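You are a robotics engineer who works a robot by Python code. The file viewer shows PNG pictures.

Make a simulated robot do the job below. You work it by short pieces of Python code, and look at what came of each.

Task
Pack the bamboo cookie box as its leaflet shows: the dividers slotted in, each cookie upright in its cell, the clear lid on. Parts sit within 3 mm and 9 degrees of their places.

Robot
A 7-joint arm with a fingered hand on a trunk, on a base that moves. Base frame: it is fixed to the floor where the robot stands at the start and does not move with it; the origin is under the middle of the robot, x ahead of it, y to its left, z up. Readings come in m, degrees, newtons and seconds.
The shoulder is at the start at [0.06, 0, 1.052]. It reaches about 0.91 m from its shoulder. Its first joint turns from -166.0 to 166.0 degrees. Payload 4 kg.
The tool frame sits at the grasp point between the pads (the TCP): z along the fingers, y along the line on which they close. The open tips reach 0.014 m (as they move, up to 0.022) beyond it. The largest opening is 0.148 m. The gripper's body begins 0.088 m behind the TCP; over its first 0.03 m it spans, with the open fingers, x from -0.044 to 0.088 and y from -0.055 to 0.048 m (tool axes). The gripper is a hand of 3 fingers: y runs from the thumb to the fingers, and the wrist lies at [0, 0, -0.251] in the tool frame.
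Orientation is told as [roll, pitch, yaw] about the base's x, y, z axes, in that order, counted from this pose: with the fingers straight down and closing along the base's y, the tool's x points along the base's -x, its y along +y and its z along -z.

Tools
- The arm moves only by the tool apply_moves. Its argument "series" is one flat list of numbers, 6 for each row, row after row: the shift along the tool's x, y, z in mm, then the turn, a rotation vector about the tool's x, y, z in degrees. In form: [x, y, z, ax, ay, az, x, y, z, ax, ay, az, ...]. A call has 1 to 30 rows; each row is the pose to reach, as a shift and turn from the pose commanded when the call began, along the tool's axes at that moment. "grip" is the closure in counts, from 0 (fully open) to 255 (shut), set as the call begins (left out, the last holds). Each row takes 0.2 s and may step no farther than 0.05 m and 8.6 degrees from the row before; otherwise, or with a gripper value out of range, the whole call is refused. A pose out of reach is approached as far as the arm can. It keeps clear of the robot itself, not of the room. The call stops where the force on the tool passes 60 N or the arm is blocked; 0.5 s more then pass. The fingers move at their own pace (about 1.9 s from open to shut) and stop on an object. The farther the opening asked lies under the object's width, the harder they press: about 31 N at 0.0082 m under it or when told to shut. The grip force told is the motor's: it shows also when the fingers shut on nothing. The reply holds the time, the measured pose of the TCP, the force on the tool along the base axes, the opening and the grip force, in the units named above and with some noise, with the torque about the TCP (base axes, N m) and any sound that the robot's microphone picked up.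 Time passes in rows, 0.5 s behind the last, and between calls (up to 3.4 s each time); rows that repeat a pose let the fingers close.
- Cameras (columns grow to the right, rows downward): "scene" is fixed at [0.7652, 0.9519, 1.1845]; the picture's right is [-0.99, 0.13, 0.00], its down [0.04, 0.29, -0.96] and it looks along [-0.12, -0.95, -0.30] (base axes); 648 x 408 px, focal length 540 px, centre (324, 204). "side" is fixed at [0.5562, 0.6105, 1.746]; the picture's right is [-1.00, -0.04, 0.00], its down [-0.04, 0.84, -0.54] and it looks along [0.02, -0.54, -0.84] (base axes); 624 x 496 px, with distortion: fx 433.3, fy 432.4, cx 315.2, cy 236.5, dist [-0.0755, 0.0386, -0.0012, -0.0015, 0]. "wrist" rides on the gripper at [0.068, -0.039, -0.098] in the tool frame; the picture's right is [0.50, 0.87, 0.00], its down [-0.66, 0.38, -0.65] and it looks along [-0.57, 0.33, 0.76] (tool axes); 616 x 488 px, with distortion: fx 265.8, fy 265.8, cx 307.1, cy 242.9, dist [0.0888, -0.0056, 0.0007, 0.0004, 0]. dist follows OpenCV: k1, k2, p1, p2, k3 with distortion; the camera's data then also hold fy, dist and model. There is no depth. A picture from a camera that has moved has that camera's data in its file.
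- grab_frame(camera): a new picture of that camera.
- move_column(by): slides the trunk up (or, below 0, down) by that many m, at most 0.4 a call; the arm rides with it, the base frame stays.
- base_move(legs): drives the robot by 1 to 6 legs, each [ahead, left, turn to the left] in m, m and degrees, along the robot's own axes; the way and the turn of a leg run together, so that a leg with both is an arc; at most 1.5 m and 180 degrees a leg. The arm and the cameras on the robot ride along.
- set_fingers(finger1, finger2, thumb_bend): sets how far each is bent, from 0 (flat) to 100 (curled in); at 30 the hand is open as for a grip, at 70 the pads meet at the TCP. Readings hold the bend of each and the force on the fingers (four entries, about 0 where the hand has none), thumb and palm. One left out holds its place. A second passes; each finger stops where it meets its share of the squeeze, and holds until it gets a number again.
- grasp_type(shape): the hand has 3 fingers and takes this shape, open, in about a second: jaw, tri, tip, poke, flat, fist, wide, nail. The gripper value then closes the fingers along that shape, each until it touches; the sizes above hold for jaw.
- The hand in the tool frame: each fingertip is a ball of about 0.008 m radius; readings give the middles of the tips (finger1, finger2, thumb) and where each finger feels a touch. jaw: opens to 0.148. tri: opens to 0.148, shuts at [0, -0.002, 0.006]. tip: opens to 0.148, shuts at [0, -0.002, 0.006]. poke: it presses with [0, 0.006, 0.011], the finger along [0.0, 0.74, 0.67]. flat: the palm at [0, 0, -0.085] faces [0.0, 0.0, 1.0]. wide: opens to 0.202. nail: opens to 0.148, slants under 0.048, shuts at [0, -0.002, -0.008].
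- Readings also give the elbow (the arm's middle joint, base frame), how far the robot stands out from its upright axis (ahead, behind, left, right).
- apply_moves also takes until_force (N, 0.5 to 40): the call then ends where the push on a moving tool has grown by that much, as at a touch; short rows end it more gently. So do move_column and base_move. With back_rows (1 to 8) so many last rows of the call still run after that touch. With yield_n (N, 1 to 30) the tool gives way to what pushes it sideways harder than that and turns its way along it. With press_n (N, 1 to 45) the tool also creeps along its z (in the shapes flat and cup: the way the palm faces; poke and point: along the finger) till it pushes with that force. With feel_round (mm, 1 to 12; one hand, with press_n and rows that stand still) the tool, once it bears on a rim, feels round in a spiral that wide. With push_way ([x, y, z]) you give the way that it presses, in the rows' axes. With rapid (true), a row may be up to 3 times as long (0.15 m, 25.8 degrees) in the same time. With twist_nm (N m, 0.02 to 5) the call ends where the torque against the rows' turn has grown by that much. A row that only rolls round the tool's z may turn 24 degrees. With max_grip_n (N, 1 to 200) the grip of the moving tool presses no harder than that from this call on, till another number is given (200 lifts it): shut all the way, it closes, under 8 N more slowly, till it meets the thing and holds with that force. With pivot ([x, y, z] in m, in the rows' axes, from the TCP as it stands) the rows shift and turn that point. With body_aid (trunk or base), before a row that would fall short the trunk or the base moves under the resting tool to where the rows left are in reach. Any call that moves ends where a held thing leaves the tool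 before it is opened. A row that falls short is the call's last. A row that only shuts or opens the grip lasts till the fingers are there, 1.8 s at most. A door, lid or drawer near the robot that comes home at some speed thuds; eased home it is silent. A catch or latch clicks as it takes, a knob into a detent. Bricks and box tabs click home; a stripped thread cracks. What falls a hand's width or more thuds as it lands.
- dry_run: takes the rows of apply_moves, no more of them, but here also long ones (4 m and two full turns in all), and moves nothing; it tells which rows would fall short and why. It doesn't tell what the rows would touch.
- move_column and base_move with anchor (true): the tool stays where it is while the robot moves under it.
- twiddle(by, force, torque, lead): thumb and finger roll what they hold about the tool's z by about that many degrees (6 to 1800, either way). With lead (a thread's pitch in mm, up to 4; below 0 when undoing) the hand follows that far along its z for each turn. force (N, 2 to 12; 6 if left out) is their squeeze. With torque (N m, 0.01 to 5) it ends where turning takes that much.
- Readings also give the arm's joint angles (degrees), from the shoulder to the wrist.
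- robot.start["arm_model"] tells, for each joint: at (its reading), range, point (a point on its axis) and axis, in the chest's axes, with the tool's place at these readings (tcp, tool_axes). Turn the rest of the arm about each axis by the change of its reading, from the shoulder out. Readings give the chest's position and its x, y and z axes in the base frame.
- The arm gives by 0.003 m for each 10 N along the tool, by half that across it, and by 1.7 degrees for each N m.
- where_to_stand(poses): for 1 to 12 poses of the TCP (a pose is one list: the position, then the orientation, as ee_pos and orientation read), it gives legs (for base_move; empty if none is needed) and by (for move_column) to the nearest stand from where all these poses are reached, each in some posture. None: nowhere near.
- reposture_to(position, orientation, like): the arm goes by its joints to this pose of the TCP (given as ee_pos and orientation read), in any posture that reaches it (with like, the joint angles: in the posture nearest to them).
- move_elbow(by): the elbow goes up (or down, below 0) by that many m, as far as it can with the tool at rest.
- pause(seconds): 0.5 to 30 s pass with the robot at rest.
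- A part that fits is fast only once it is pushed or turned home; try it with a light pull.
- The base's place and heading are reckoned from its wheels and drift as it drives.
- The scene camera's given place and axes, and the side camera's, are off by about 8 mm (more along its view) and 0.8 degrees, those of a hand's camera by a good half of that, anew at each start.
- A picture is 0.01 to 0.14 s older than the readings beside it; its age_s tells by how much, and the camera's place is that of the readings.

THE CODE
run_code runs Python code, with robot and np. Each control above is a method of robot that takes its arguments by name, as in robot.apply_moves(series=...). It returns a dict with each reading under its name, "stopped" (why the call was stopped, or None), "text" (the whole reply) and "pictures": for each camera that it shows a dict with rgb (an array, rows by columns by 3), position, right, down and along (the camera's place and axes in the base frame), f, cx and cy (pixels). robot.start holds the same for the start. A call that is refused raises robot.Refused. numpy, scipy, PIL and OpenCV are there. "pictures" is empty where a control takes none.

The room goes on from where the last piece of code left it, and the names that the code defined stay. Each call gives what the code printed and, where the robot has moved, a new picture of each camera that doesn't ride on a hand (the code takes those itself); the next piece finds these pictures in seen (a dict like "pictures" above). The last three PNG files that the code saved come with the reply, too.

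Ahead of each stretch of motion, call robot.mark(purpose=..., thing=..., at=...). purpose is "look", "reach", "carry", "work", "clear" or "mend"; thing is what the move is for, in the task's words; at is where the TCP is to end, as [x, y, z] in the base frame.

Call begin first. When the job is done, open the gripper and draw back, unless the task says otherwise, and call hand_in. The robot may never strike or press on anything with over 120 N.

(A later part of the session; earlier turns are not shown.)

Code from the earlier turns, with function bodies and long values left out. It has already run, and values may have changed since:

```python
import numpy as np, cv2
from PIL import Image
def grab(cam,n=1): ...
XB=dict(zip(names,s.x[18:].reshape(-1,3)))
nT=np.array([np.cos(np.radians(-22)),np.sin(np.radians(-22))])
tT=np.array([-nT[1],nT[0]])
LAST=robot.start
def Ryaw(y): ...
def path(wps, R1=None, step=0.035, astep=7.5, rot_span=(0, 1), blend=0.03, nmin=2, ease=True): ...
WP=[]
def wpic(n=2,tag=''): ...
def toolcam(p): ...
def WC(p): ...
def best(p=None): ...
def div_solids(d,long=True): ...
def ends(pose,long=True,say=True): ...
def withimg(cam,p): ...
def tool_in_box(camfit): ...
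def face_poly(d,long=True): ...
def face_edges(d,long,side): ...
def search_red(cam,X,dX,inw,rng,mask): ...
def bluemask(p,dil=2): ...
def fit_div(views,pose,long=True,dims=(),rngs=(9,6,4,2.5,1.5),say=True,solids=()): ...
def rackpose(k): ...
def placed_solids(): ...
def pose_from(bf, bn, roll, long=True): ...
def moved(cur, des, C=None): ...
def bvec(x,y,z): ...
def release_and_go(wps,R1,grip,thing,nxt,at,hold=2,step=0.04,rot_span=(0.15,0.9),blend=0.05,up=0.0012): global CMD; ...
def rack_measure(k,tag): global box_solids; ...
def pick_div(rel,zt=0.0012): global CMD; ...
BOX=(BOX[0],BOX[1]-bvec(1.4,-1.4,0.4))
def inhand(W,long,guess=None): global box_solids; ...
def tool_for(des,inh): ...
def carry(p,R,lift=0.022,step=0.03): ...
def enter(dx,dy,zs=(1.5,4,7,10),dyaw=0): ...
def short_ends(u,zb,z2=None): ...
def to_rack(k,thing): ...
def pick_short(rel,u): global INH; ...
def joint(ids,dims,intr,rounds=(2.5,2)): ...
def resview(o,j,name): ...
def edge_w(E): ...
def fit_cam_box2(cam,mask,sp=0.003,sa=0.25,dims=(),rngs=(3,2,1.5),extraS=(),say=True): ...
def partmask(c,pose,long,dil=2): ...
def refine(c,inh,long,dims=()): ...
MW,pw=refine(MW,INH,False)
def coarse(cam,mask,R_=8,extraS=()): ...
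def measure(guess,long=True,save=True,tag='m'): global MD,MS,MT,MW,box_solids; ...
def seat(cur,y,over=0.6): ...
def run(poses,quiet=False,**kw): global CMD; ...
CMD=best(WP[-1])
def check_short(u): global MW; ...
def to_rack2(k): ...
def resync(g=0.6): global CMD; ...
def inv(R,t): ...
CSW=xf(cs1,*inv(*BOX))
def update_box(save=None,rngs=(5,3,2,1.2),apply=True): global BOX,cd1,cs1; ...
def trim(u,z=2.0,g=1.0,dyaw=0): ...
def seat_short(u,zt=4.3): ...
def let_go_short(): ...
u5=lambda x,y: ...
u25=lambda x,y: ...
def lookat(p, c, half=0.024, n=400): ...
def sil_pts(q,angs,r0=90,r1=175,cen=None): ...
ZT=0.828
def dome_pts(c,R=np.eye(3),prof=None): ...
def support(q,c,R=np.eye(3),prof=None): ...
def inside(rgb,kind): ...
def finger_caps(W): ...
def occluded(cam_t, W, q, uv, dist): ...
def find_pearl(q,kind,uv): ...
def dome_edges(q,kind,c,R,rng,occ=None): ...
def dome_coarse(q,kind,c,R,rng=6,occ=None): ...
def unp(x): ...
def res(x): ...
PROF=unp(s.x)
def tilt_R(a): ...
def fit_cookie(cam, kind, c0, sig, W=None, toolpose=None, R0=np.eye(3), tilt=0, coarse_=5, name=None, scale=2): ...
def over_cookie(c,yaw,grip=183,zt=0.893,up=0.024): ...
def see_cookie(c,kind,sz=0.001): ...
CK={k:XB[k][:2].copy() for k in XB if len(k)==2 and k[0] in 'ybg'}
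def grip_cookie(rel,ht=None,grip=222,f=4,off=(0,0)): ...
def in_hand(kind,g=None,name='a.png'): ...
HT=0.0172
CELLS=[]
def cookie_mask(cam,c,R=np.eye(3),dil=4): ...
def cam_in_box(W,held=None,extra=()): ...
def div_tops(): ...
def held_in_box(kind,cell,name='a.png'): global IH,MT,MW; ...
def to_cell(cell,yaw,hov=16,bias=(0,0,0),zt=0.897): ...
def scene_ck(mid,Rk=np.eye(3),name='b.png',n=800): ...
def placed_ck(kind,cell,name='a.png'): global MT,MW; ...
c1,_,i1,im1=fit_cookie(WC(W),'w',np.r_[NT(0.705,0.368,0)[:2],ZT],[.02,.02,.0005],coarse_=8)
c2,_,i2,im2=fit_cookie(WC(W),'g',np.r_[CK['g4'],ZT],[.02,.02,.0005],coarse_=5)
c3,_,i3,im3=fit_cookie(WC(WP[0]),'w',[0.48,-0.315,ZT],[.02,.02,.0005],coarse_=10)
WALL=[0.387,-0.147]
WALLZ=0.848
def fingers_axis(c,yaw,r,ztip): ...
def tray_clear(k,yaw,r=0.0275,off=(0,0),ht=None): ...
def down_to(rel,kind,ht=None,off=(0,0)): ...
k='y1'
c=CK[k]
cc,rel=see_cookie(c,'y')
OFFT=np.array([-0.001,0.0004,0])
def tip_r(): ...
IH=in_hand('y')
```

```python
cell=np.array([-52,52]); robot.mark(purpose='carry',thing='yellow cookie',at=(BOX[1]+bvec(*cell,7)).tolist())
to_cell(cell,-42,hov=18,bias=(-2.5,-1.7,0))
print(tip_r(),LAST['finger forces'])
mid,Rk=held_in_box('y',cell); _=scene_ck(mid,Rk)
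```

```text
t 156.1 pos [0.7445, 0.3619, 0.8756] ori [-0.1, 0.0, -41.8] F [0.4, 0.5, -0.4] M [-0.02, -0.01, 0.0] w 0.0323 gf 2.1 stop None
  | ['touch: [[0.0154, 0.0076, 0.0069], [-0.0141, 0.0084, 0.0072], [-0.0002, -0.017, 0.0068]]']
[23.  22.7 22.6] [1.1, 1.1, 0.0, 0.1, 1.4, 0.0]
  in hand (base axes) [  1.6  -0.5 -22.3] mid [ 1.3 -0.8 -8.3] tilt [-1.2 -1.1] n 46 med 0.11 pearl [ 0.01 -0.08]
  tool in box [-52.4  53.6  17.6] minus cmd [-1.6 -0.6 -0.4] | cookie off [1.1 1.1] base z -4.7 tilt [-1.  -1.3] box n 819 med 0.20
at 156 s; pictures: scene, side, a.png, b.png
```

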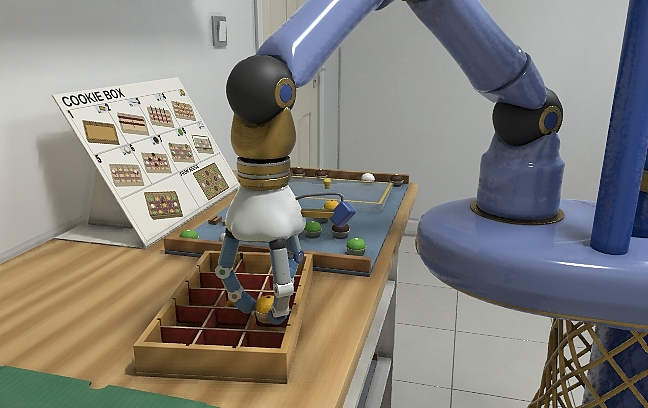

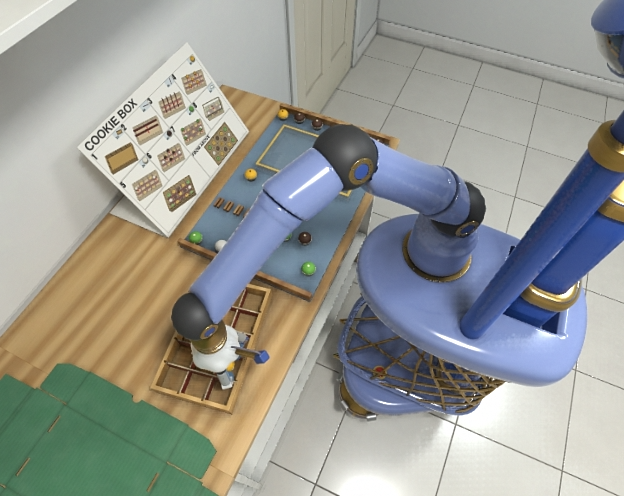

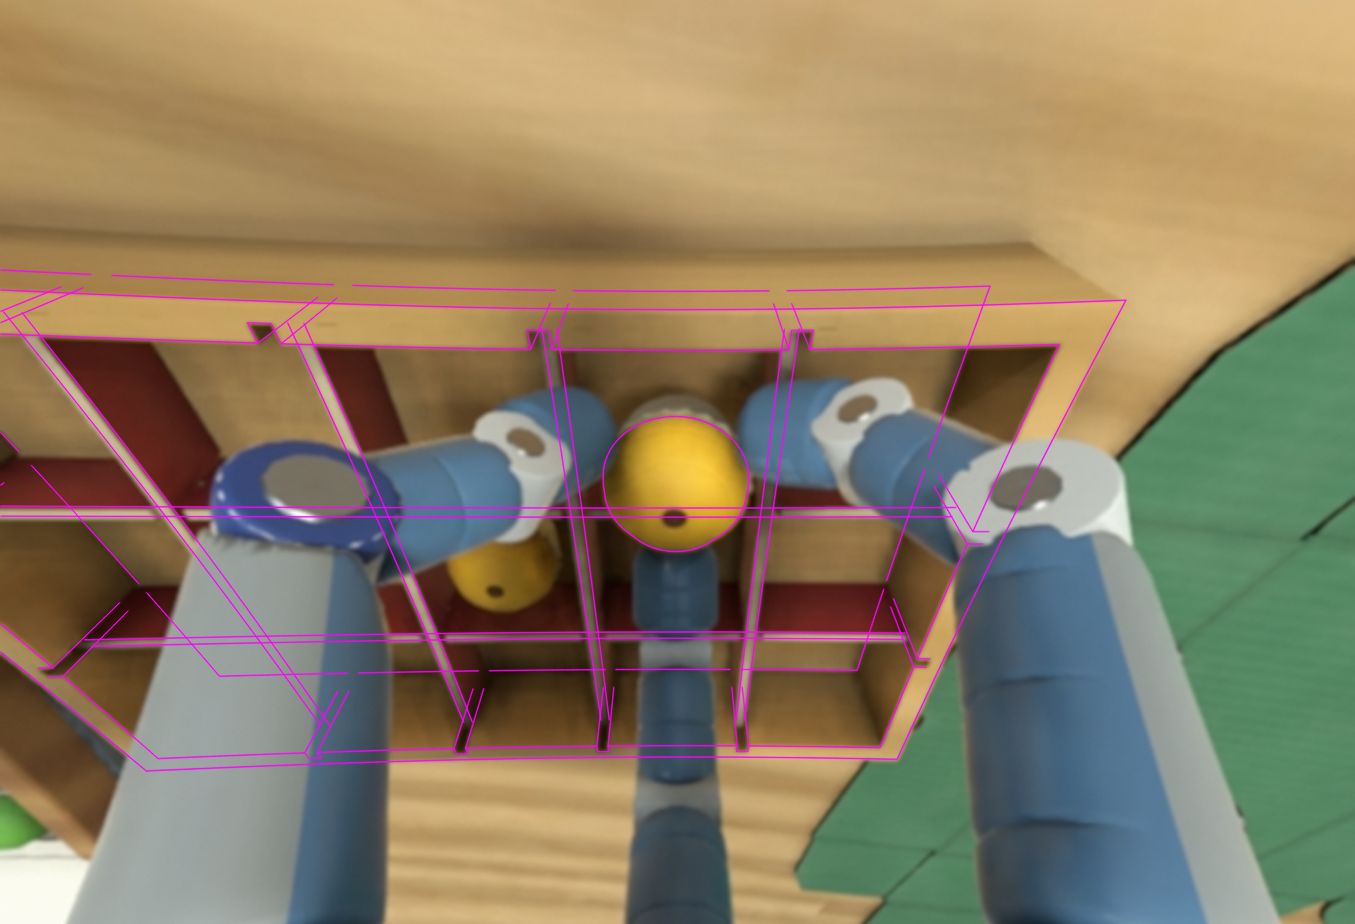

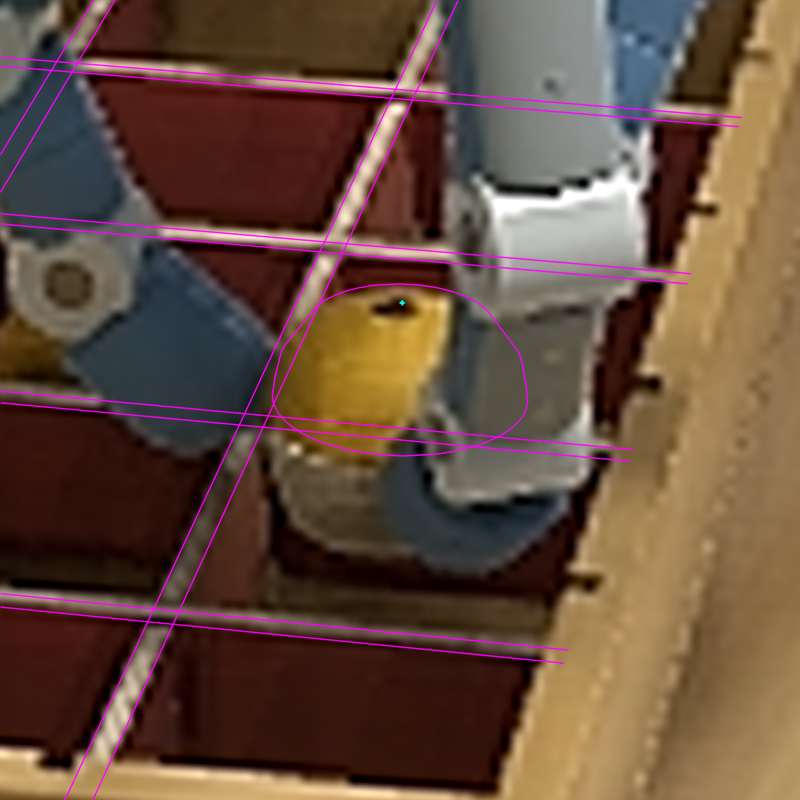

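```python
def ck_off(mid,cell):
    v=mid-MW['position']; v/=np.linalg.norm(v); return (mid+0.0009*v)[:2]*1000-cell
def lower(mid,cell,z=7.2,g=0.9,aim=(0,0)):
    o=ck_off(mid,cell)-aim; G=CMD[0]+bvec(-g*o[0],-g*o[1],z-MT[0][2]*1000); w=G.copy(); w[2]+=0.006
    run(path([w,G],step=0.006,blend=0.003)); print('  ',tip_r(),LAST['finger forces'])
lower(mid,cell)
mid,Rk=held_in_box('y',cell,None); o=ck_off(mid,cell); print(o)
if np.linalg.norm(o)<1.5:
    robot.mark(purpose='clear',thing='yellow cookie',at=(CMD[0]+[0,0,0.024]).tolist())
    run([CMD]*2,grip=191); print(tip_r(),LAST['finger forces'])
    ck=placed_ck('y',cell)
```

```text
t 156.9 pos [0.7418, 0.3608, 0.8626] ori [0.0, 0.0, -41.9] F [0.6, 0.3, 0.0] M [0.02, 0.01, 0.03] w 0.0323 gf 2.0 stop None
  | ['touch: [[0.014, 0.0083, 0.0071], [-0.0144, 0.0082, 0.0073], [0.0, -0.017, 0.0071]]']
   [23.  22.7 22.6] [1.2, 1.1, 0.0, 0.1, 1.4, 0.1]
  in hand (base axes) [  1.9  -0.6 -22.6] mid [ 1.6 -0.9 -8.7] tilt [-1.1 -1.1] n 45 med 0.07 pearl [ 0.   -0.07]
  tool in box [-54.3  52.    6.1] minus cmd [-2.1 -1.3 -1.6] | cookie off [-0.5 -0.6] base z -16.6 tilt [-0.9 -1.3] box n 785 med 0.28
[-0.00181302 -0.56067772]
t 158.1 pos [0.7417, 0.361, 0.8629] ori [0.0, 0.0, -41.8] F [-0.7, -0.6, -0.5] M [0.02, -0.02, 0.02] w 0.0374 gf 0.0 stop None
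  | ['mean force: [-0.2, -0.01, -0.29]']
[26.  26.3 26.4] [0.0, 0.0, 0.0, 0.1, 0.1, 0.1]
  placed off [-0.6 -0.6] n 52 med 0.15 pearl [ 0.07 -0.11] | tool [-54.5  52.1   6.3] box n 774 med 0.26
at 158 s; pictures: scene, side, a.png
```

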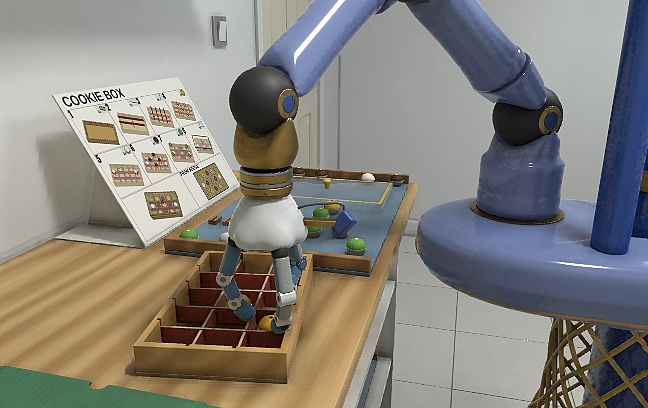

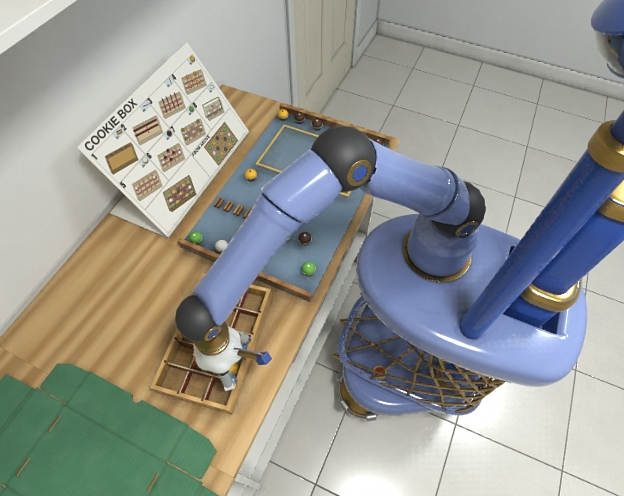

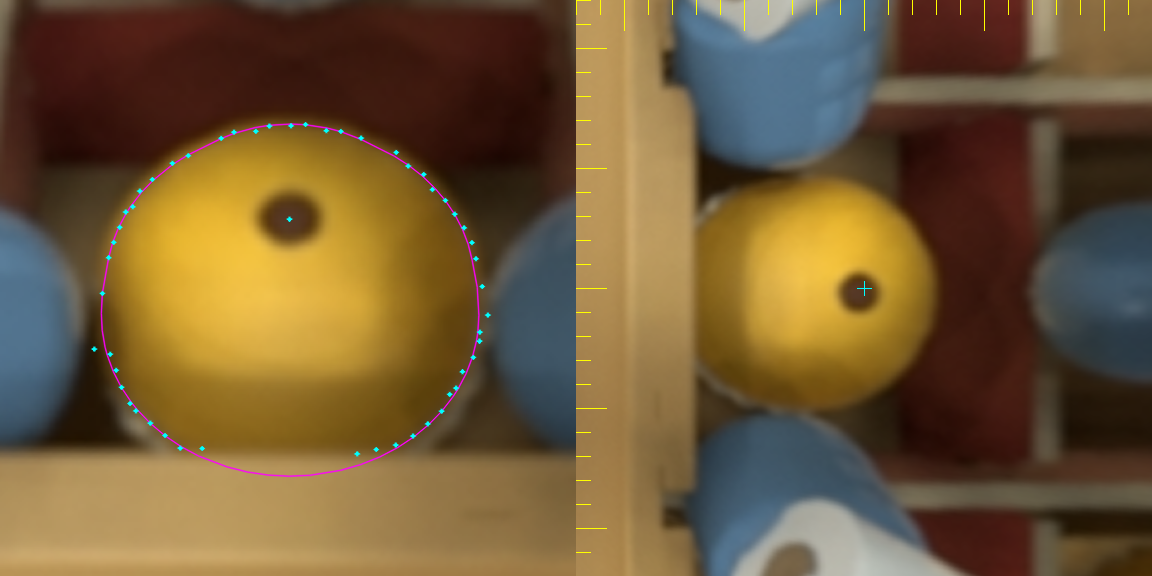

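```python
CELLS.append(('y',-52,52)); CK.pop('y1')
NAMES=dict(y='yellow cookie',w='white cookie',b='brown cookie',g='green cookie'); GO=191
def to_cookie(k,yaw,zt=0.894,up=0.023,off=(0,0),grip=None):
    c=CK[k]; G=np.array([c[0]+off[0],c[1]+off[1],ZT+HT+0.0058])-Ryaw(yaw)@OFFT; robot.mark(purpose='reach',thing=NAMES[k[0]],at=G.tolist())
    a=CMD[0].copy(); w1=a.copy(); w1[2]=max(zt+0.004,a[2]); w2=G.copy(); w2[2]=zt; w2[:2]-=(G-a)[:2]*0.03
    L=np.linalg.norm((G-a)[:2]); s0=min(0.3,0.022/(L+0.05))
    kw={} if grip is None else dict(grip=grip)
    run(path([w1,w2,G+[0,0,up]],Ryaw(yaw),step=0.046,astep=8.3,rot_span=(s0,0.93),blend=0.02),**kw)
    return see_cookie(c,k[0])
def close_on(kind):
    run([CMD]*2,grip=212,max_grip_n=2,quiet=True); f=np.array(LAST['finger forces'])[[0,1,4]]
    print('  closed',tip_r(),f,LAST['gripper_width'],LAST['touch'] if 'touch' in LAST else '')
    global IH
    IH=in_hand(kind,name='c.png'); return f.min()>0.5
BIAS={}
def bias_for(yaw): return (np.interp(yaw,[-102,-42,-27],[0,-1.8,-2.6]),np.interp(yaw,[-102,-42,-27],[0,-1,-2.4]),0)
def set_down(kind,cell,yaw,z=7.4,hov=18):
    global mid,Rk,ck
    robot.mark(purpose='carry',thing=NAMES[kind],at=(BOX[1]+bvec(*cell,z)).tolist())
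    to_cell(cell,yaw,hov=max(hov,z+10),bias=bias_for(yaw)); assert LAST['stopped'] is None
    mid,Rk=held_in_box(kind,cell,'b.png'); o=ck_off(mid,cell)
    if np.abs(o).max()>6 or np.degrees(np.arccos(Rk[2,2]))>5.5: print('CHECK'); return False
    lower(mid,cell,z)
    mid,Rk=held_in_box(kind,cell,None); o=ck_off(mid,cell); print('  off',np.round(o,1))
    if np.linalg.norm(o)>1.6: print('CHECK'); return False
    return release(kind,cell)
def release(kind,cell):
    global ck
    robot.mark(purpose='clear',thing=NAMES[kind],at=CMD[0].tolist())
    run([CMD]*2,grip=GO,quiet=True); print('  open',tip_r(),LAST['finger forces'])
    ck=placed_ck(kind,cell); return True
def take(k,yaw):
    cc,rel=to_cookie(k,yaw); assert np.abs(rel[:2]).max()<0.008
    r2=down_to(rel-CMD[1]@OFFT,k[0]); e=CMD[1].T@r2-OFFT
    if np.linalg.norm(e[:2])>0.0018 or max(LAST['finger forces'])>0.5: print('CHECK'); return False
    return close_on(k[0])
print([(y,tray_clear('y2',y,0.0265)) for y in range(-78,-55,3)])
cell=np.array([-52,-52])
if take('y2',-68): set_down('y',cell,-42)
```

```text
[(-78, (np.float64(-0.2), 'g3')), (-75, (np.float64(1.1), 'g3')), (-72, (np.float64(2.5), 'g3')), (-69, (np.float64(3.9), 'g3')), (-66, (np.float64(2.9), 'lid')), (-63, (np.float64(2.0), 'lid')), (-60, (np.float64(1.1), 'lid')), (-57, (np.float64(0.3), 'lid'))]
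t 161.7 pos [0.6011, -0.103, 0.8735] ori [0.1, 0.1, -68.0] F [0.1, 0.3, -0.6] M [-0.06, 0.01, 0.01] w 0.0377 gf 0.0 stop None
  cookie [ 0.6014 -0.1052  0.8281] from tool [  0.5  -2.1 -45.7] tool-cmd [-0.  -0.3 -0.3] n 59 med 0.12 pearl [-0.04 -0.07]
t 162.7 pos [0.6017, -0.1052, 0.8517] ori [0.0, 0.1, -68.0] F [0.7, 0.5, -0.3] M [-0.03, 0.03, -0.01] w 0.0377 gf 0.1 stop None
  cookie from tool [ -0.4  -0.7 -22.7] tool axes [-0.5 -0.7 22.7] n 60 med 0.09 pearl [-0.03 -0.11] forces [0.1, 0.0, 0.1, 0.0, 0.0, 0.0]
  | ['mean force: [-0.27, 0.01, 0.09]', 'touch: [[0.0148, 0.0089, 0.0072], [-0.0146, 0.0087, 0.0086], [-0.0007, -0.0154, 0.0061]]']
  closed [22.7 22.9 22.7] [1.3 0.8 1. ] 0.0314 [[0.0148, 0.0089, 0.0072], [-0.0146, 0.0087, 0.0086], [-0.0007, -0.0154, 0.0061]]
  in hand (base axes) [  1.2  -0.7 -22.5] mid [ 1.2 -0.9 -8.5] tilt [ 0.1 -0.5] n 45 med 0.08 pearl [ 0.   -0.07]
t 164.6 pos [0.602, -0.098, 0.8733] ori [0.1, 0.0, -68.0] F [0.7, -0.8, -0.3] M [-0.02, 0.0, 0.01] w 0.0281 gf 2.2 stop stopped in row 3: the held thing left the tool; the commanded pose is now the measured one
Traceback (most recent call last):
  File "code106", line 39, in <module>
    if take('y2',-68): set_down('y',cell,-42)
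                       ~~~~~~~~^^^^^^^^^^^^^^
  File "code106", line 20, in set_down
    to_cell(cell,yaw,hov=max(hov,z+10),bias=bias_for(yaw)); assert LAST['stopped'] is None
                                                                   ^^^^^^^^^^^^^^^^^^^^^^^
AssertionError
at 165 s; pictures: scene, side, a.png, c.png
```

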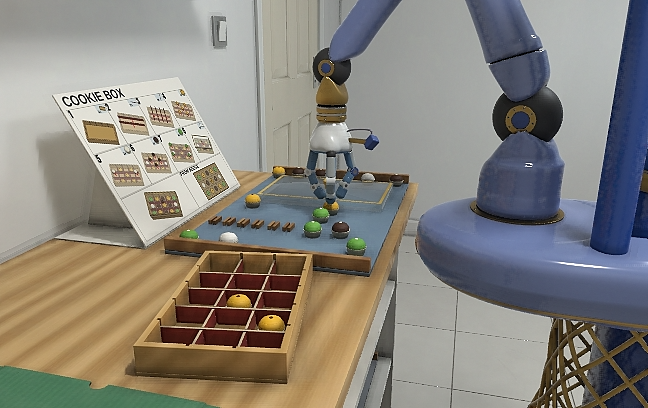

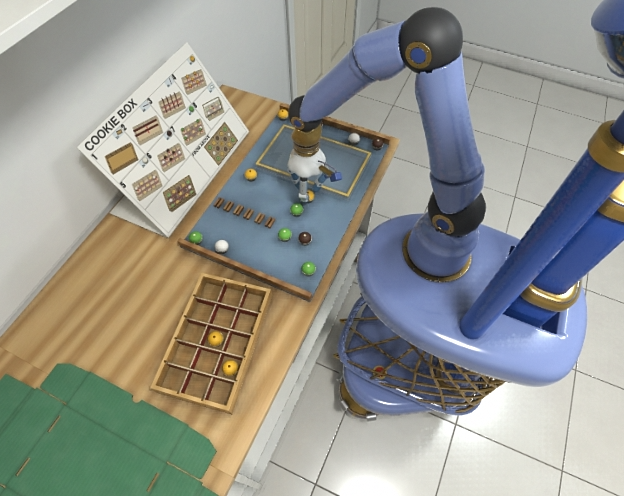

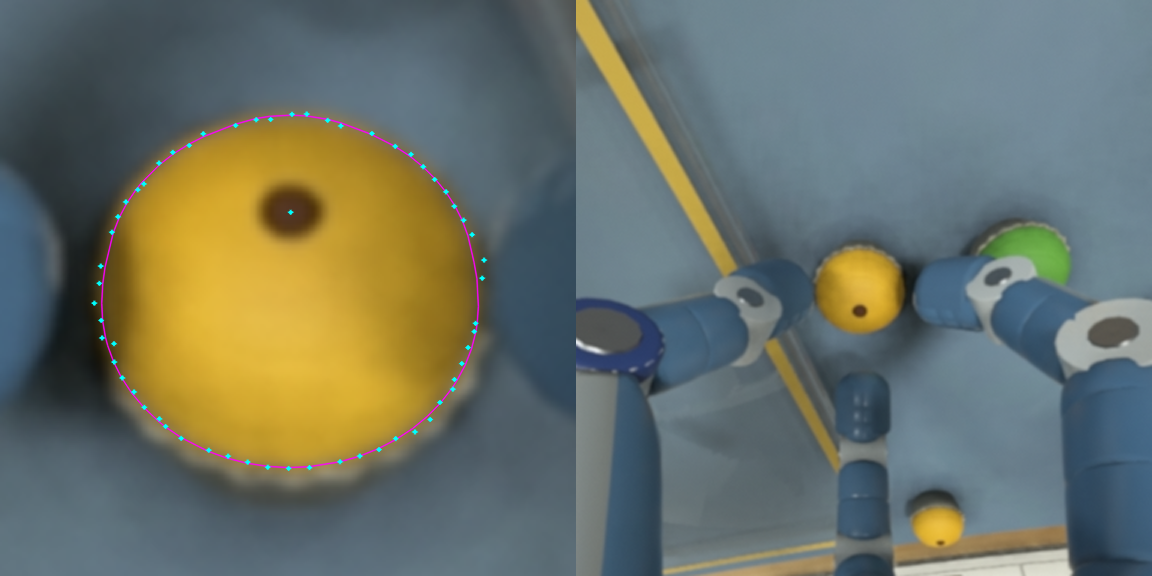

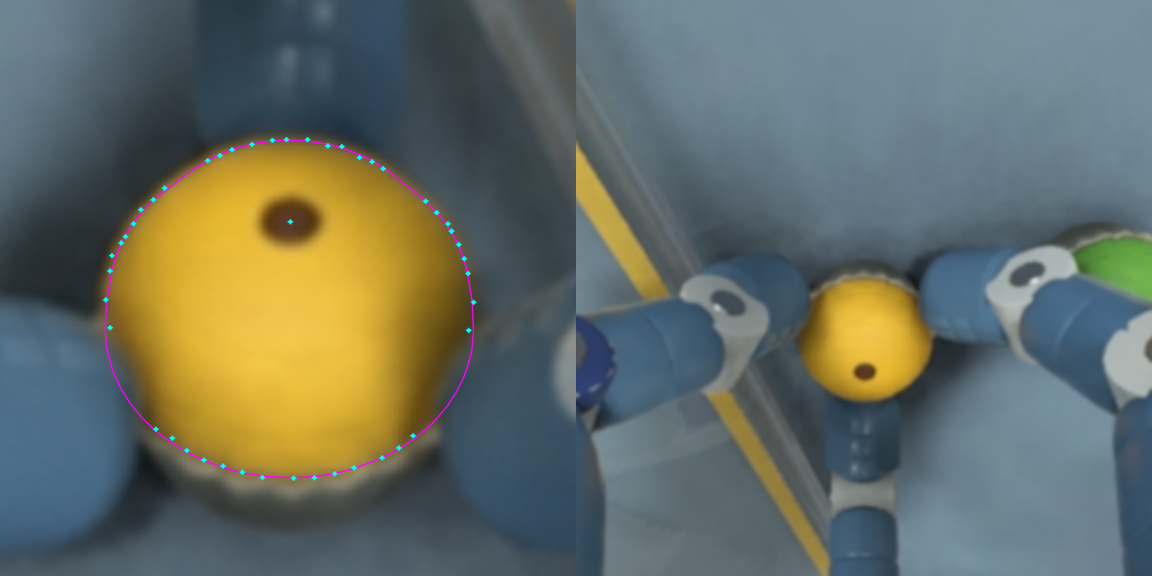

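```python
print(LAST['text'])
cc,rel=see_cookie(CK['y2'],'y')
W=WP[-1]; b=best(W)[0]; t,R=toolcam(W); cam=dict(WC(W)); cam['position']=cam['position']+(b-t)
c_,R_,info,img=fit_cookie(cam,'y',cc,[.02,.02,.001],W,(b,R),tilt=5); print(c_,np.degrees(R_[:2,2]),info)
S=withimg(CSW,grab('scene',4)); Image.fromarray(lookat(S,cc+[0,0,0.03],0.06,800)['rgb']).save('b.png')
```

```text
time: 164.6
ee_pos: [0.602, -0.098, 0.8733]
orientation: [0.1, 0.0, -68.0]
force: [0.7, -0.8, -0.3]
moment: [-0.02, 0.0, 0.01]
gripper_width: 0.0281
finger_force: 2.2
shape: jaw
bend: [64.0, 64.0, 62.0]
finger forces: [0.0, 0.1, 0.0, 0.0, 0.0, 0.0]
fingertips: [[0.0176, 0.0103, 0.0057], [-0.016, 0.0099, 0.0048], [-0.0002, -0.0208, 0.0049]]
joint angles: [15.9, 17.8, 8.5, 125.6, -4.0, 36.7, -48.5]
elbow: [0.4057, 0.0038, 1.3622]
joints allow a turn about the tool's z of: [280.0, -180.0]
trunk travel left (down, up): [-0.487, 0.103]
robot x, y, heading: [0.2353, 0.1048, -22.1]
stands out: [0.478, 0.307, 0.32, 0.324]
chest position: [0.2364, 0.1062, 1.0525]
chest axes: [[0.9274, -0.374, 0.0004], [0.374, 0.9274, -0.0003], [-0.0003, 0.0004, 1.0]]
stopped in row 3: the held thing left the tool; the commanded pose is now the measured one
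  cookie [ 0.6031 -0.1021  0.8283] from tool [  0.3  -4.8 -45.8] tool-cmd [-0.1  0.2  0.1] n 42 med 0.13 pearl [-0.   -0.06]
[ 0.6034675  -0.10231886  0.82816036] [-0.68259069  0.38525124] n 43 med 0.11 pearl [0.02 0.01]
at 165 s; pictures: a.png, b.png
```

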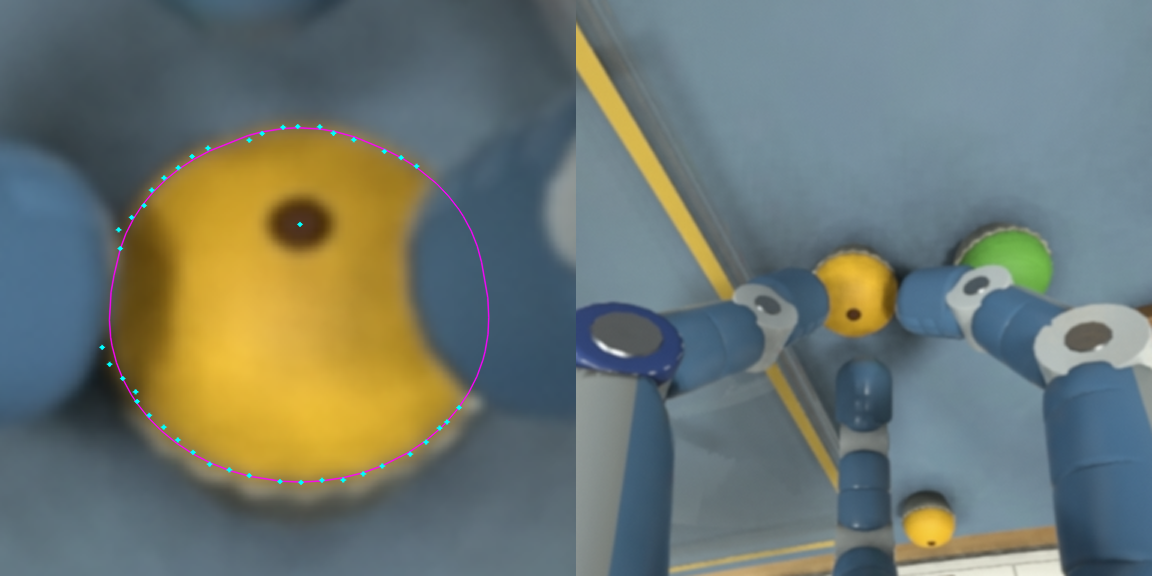

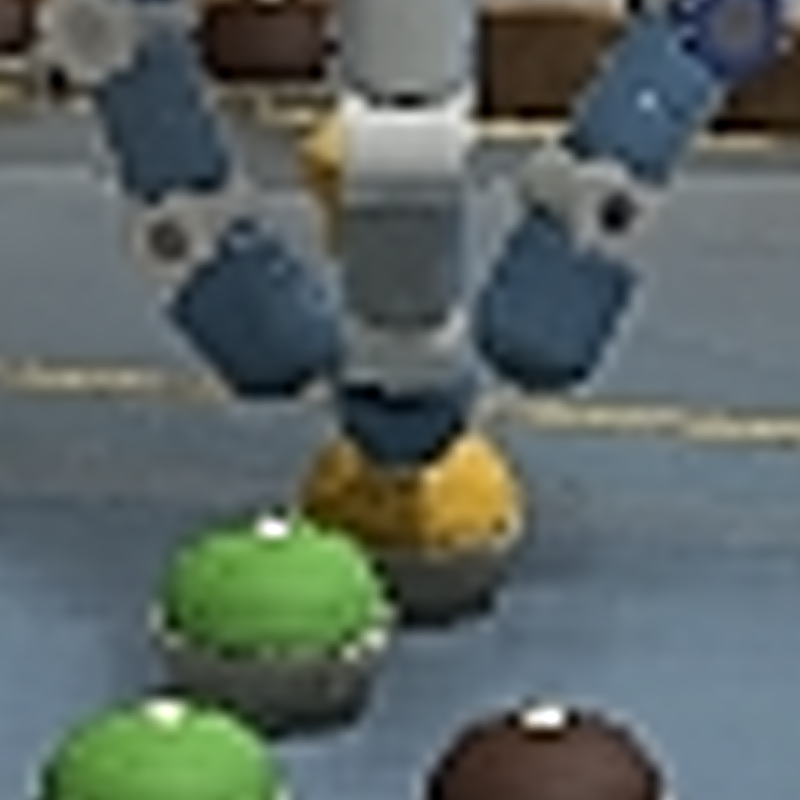

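```python
CK['y2']=cc[:2].copy(); HT=0.0148
W=WP[-1]; b=best(W)[0]; t,R=toolcam(W); cam=dict(WC(W)); cam['position']=cam['position']+(b-t)
print(CK['g3']); CK['g3']=fit_cookie(cam,'g',np.r_[CK['g3'],ZT],[.02,.02,.001],W,(b,R))[0][:2]; print(CK['g3'])
cl=[(tray_clear('y2',y,0.0268)[0],y) for y in range(-78,-50,2)]; print(cl); yaw=max(cl)[1]
G=CMD[0]+rel-Ryaw(yaw)@OFFT+[0,0,HT+0.0058]; robot.mark(purpose='mend',thing='yellow cookie',at=G.tolist())
w=G+[0,0,0.02]
run(path([w,G],Ryaw(yaw),step=0.008,blend=0.006,rot_span=(0,0.4)),grip=190)
def low_look(kind,off=(0,0)):
    W=wpic(3,'low'); t,R=toolcam(W); b=(best(W)[0]*3+CMD[0])/4; cam=dict(WC(W)); cam['position']=cam['position']+(b-t)
    cc,_,info,img=fit_cookie(cam,kind,[b[0]-off[0],b[1]-off[1],ZT],[0.02,0.02,0.0007],W,(b,R))
    print('  cookie in tool axes',np.round(R.T@(cc-b)*1000,1),info,'forces',LAST['finger forces']); return cc-b
r2=low_look('y')
def close_on(kind,f=3):
    run([CMD]*2,grip=212,max_grip_n=f,quiet=True); f=np.array(LAST['finger forces'])[[0,1,4]]
    print('  closed',tip_r(),f,LAST['gripper_width'],'tip z',np.array(LAST['fingertips'])[:,2],LAST['touch'] if 'touch' in LAST else '')
    global IH
    IH=in_hand(kind,name='c.png'); return f.min()>1.2
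if np.linalg.norm((CMD[1].T@r2-OFFT)[:2])<0.0018 and max(LAST['finger forces'])<0.5: print(close_on('y'))
```

```text
[ 0.63057189 -0.05485414]
[ 0.62968894 -0.05696868]
[(np.float64(-4.5), -78), (np.float64(-3.6), -76), (np.float64(-2.7), -74), (np.float64(-1.7), -72), (np.float64(-0.8), -70), (np.float64(0.2), -68), (np.float64(1.2), -66), (np.float64(1.8), -64), (np.float64(1.2), -62), (np.float64(0.6), -60), (np.float64(0.0), -58), (np.float64(-0.5), -56), (np.float64(-1.0), -54), (np.float64(-1.5), -52)]
t 165.7 pos [0.6032, -0.1028, 0.8485] ori [0.2, 0.0, -64.1] F [-1.1, -0.2, 0.3] M [-0.02, 0.04, 0.01] w 0.0366 gf 0.0 stop None
  cookie in tool axes [ 0.1  0.4 20.1] n 60 med 0.14 pearl [-0.06 -0.13] forces [0.1, 0.1, 0.0, 0.0, 0.1, 0.0]
  | ['mean force: [0.22, -0.18, 0.21]', 'touch: [[0.0137, 0.0076, 0.0046], [-0.0157, 0.0081, 0.0058], [-0.0011, -0.017, 0.0053]]']
  closed [22.8 23.4 23.1] [2.6 2.6 2.5] 0.0313 tip z [0.0065 0.0063 0.0058] [[0.0137, 0.0076, 0.0046], [-0.0157, 0.0081, 0.0058], [-0.0011, -0.017, 0.0053]]
  in hand (base axes) [  1.7  -0.9 -19.1] mid [ 1.6 -1.2 -5.1] tilt [-0.5 -1.6] n 51 med 0.10 pearl [ 0.02 -0.06]
True
at 167 s; pictures: scene, side, c.png
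```

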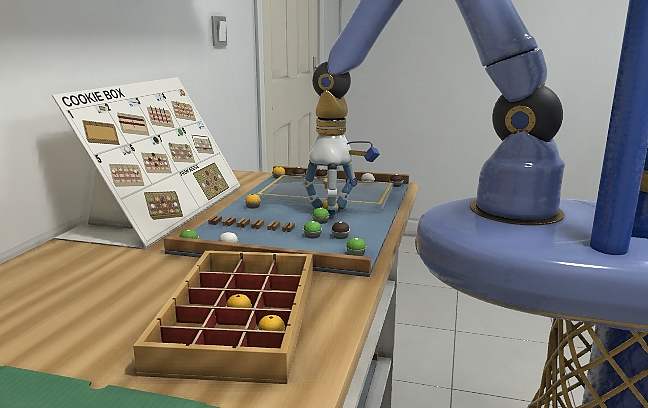

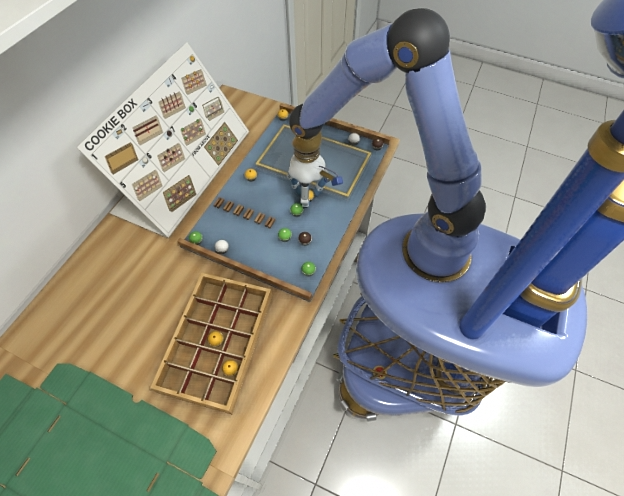

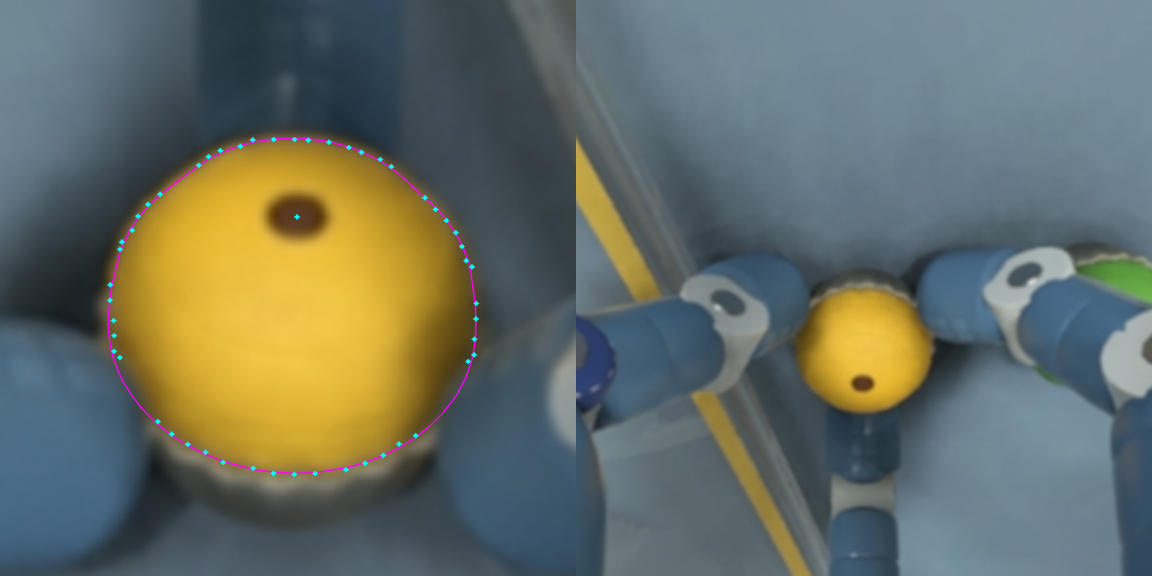

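```python
def path_from(start,*a,**k):
    global CMD
    C=CMD; CMD=start
    try: return path(*a,**k)
    finally: CMD=C
def to_cell(cell,yaw,hov=16,bias=(0,0,0),zt=0.897,R=None):
    R=Ryaw(yaw) if R is None else R
    m=R@(IH[1]+IH[0]@[0,0,0.014]); p=BOX[1]+bvec(cell[0],cell[1],hov)-np.r_[m[:2],0]-bvec(*bias)
    a,Ra=CMD; first=[(a+[0,0,z],Ra) for z in(0.003,0.011)]
    w1=a.copy(); w1[2]=zt+0.004; w2=p.copy(); w2[2]=zt+0.002; w2[:2]-=(p-a)[:2]*0.015
    L=np.linalg.norm((p-a)[:2])+0.06
    return run(first+path_from(first[-1],[w1,w2,p],R,step=0.042,astep=8,rot_span=(0.03/L,1-0.02/L),blend=0.02))
HT=0.016
set_down('y',cell,-42,z=6.9)
```

```text
t 170.2 pos [0.7211, 0.2563, 0.874] ori [-0.1, 0.1, -42.2] F [0.1, -0.3, -0.2] M [-0.02, 0.01, 0.01] w 0.031 gf 3.2 stop None
  | ['touch: [[0.0146, 0.0078, 0.0051], [-0.015, 0.0085, 0.0059], [-0.0009, -0.0169, 0.0047]]']
  in hand (base axes) [  2.3  -0.5 -19.6] mid [ 2.4 -0.5 -5.6] tilt [ 0.3 -0.2] n 52 med 0.10 pearl [-0.02 -0.05]
  tool in box [-53.2 -54.2  15.4] minus cmd [-1.  -3.4 -2.6] | cookie off [ 1.2 -2.2] base z -4.2 tilt [ 0.3 -0.1] box n 831 med 0.22
t 171.0 pos [0.7205, 0.2577, 0.8658] ori [0.0, 0.1, -42.2] F [-0.2, -0.3, -0.1] M [0.03, -0.01, 0.0] w 0.031 gf 3.0 stop None
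  | ['touch: [[0.0143, 0.0082, 0.0048], [-0.0157, 0.0084, 0.0058], [-0.0016, -0.0176, 0.0055]]']
   [22.8 23.4 23.1] [2.0, 2.5, 0.1, 0.1, 2.3, 0.0]
  in hand (base axes) [  2.4  -0.5 -19.6] mid [ 2.4 -0.5 -5.6] tilt [ 0.1 -0.2] n 52 med 0.10 pearl [-0.02 -0.07]
  tool in box [-54.7 -51.7   8.1] minus cmd [-1.  -2.9 -1.4] | cookie off [-0.2  0.3] base z -11.5 tilt [-0.1 -0.1] box n 797 med 0.21
  off [0.3 0.3]
  | ['mean force: [-0.03, 0.16, -0.1]']
  open [26.7 26.9 26. ] [0.1, 0.0, 0.1, 0.1, 0.0, 0.0]
  placed off [ 2.6 -5.1] n 51 med 0.15 pearl [-0.   -0.12] | tool [-54.6 -52.    8. ] box n 769 med 0.23
at 172 s; pictures: scene, side, b.png, a.png
```

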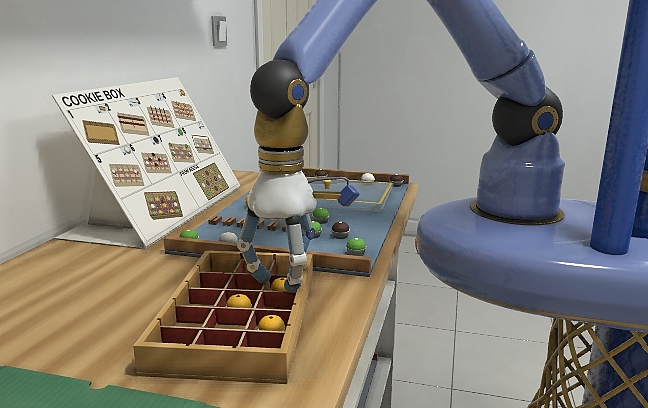

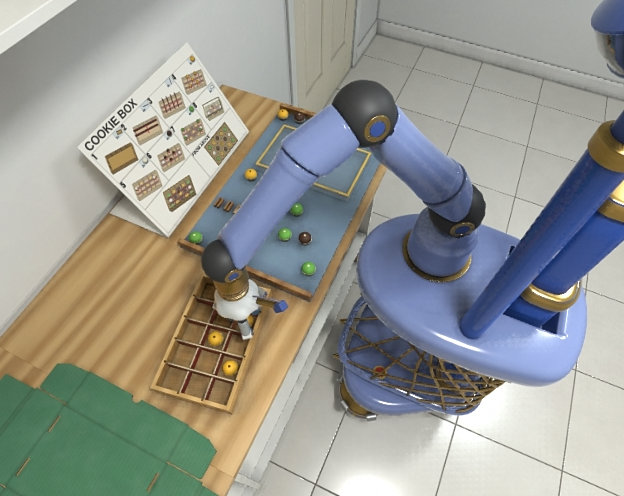

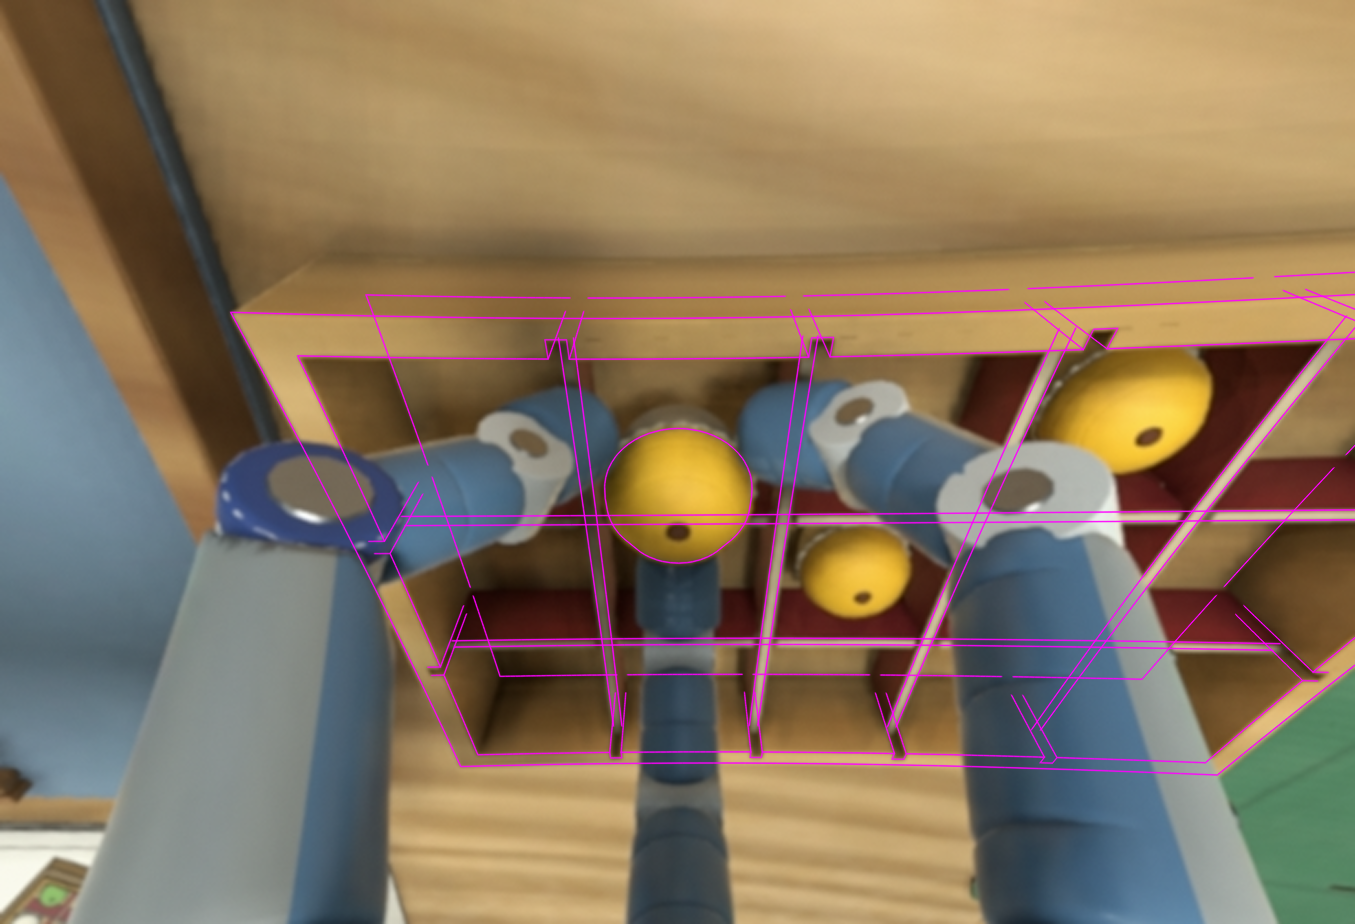

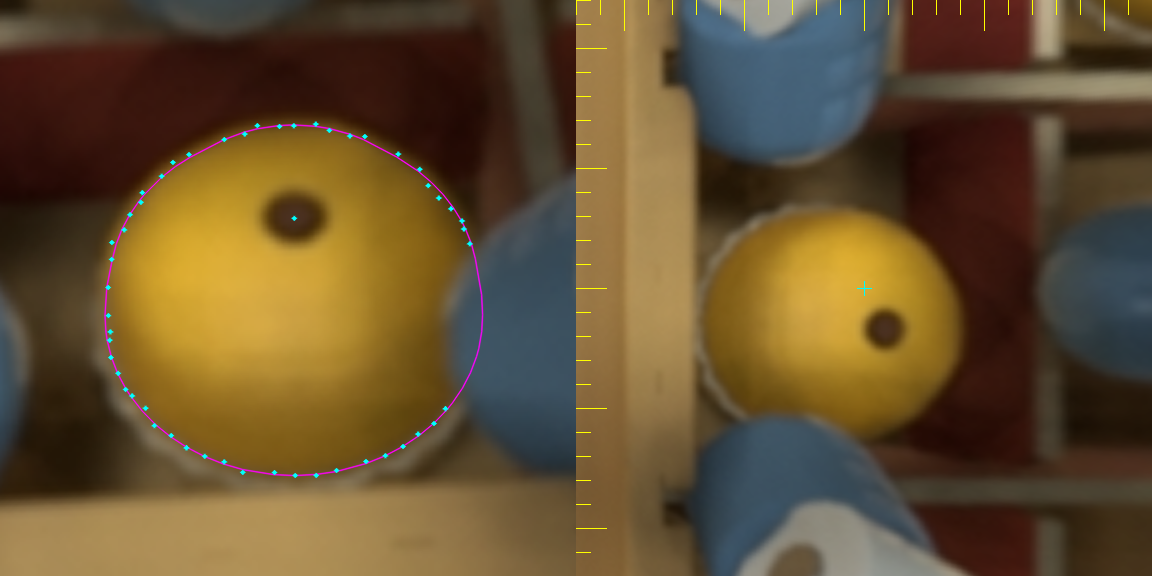

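```python
def centre(kind,cell,z=4.4,g1=222,g2=238):
    global ck
    tt,Rt=MT; hc=(tt+Rt@np.array([-0.0018,0.0002,0]))[:2]*1000-cell
    G=CMD[0]+bvec(-hc[0],-hc[1],z-tt[2]*1000); robot.mark(purpose='mend',thing=NAMES[kind],at=G.tolist())
    run(path([G],step=0.003),grip=g1,max_grip_n=2,quiet=True); print('  ',tip_r(),LAST['finger forces'])
    run([CMD]*2,grip=g2,max_grip_n=2,quiet=True); print('  ',tip_r(),LAST['finger forces'])
    ck=placed_ck(kind,cell); return ck[:2]*1000-cell
o=centre('y',cell)
```

```text
[18.1 17.4 18.7] [0.0, 0.1, 0.0, 0.0, 0.0, 0.0]
  | ['mean force: [0.14, 0.21, 0.7]', 'touch: [-, [-0.0136, 0.0022, 0.0139], [-0.0041, -0.0145, 0.0128]]']
   [14.3 15.1 15.2] [0.0, 1.2, 0.0, 0.0, 1.0, 0.0]
  placed off [ 0.5 -3.8] n 19 med 0.29 pearl [ 0.09 -0.15] | tool [-54.4 -50.8   4.7] box n 773 med 0.23
at 174 s; pictures: scene, side, a.png
```

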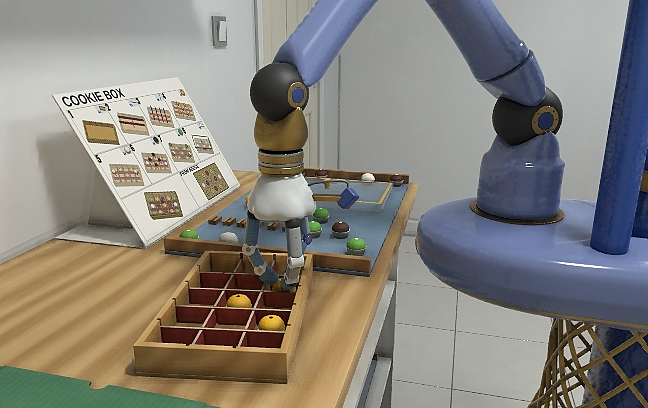

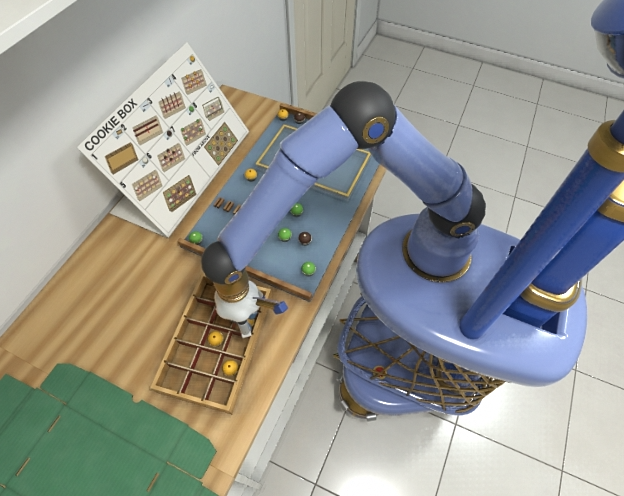

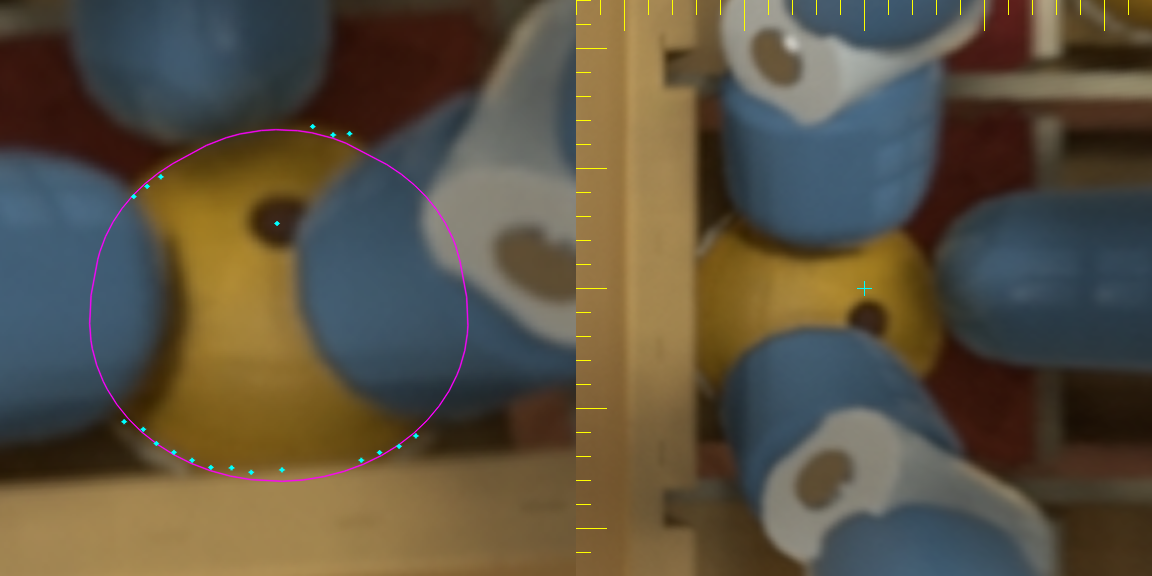

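```python
def drag(kind,cell,g=1.0):
    global ck
    o=ck[:2]*1000-cell; P0,Rc=CMD
    run([(P0+bvec(-g*o[0]*s,-g*o[1]*s,0),Rc) for s in(0.3,0.75,1)],quiet=True); print('  ',tip_r(),LAST['finger forces'])
    ck=placed_ck(kind,cell); return ck[:2]*1000-cell
o=drag('y',cell)
```

```text
| ['touch: [-, -, [-0.0021, -0.0157, 0.0137]]']
   [13.7 13.1 15.2] [0.1, 0.2, 0.0, 0.0, 0.9, 0.0]
  placed off [ 1.8 -2.7] n 9 med 0.23 | tool [-54.5 -46.6   5.4] box n 790 med 0.26
at 175 s; pictures: scene, side, a.png
```

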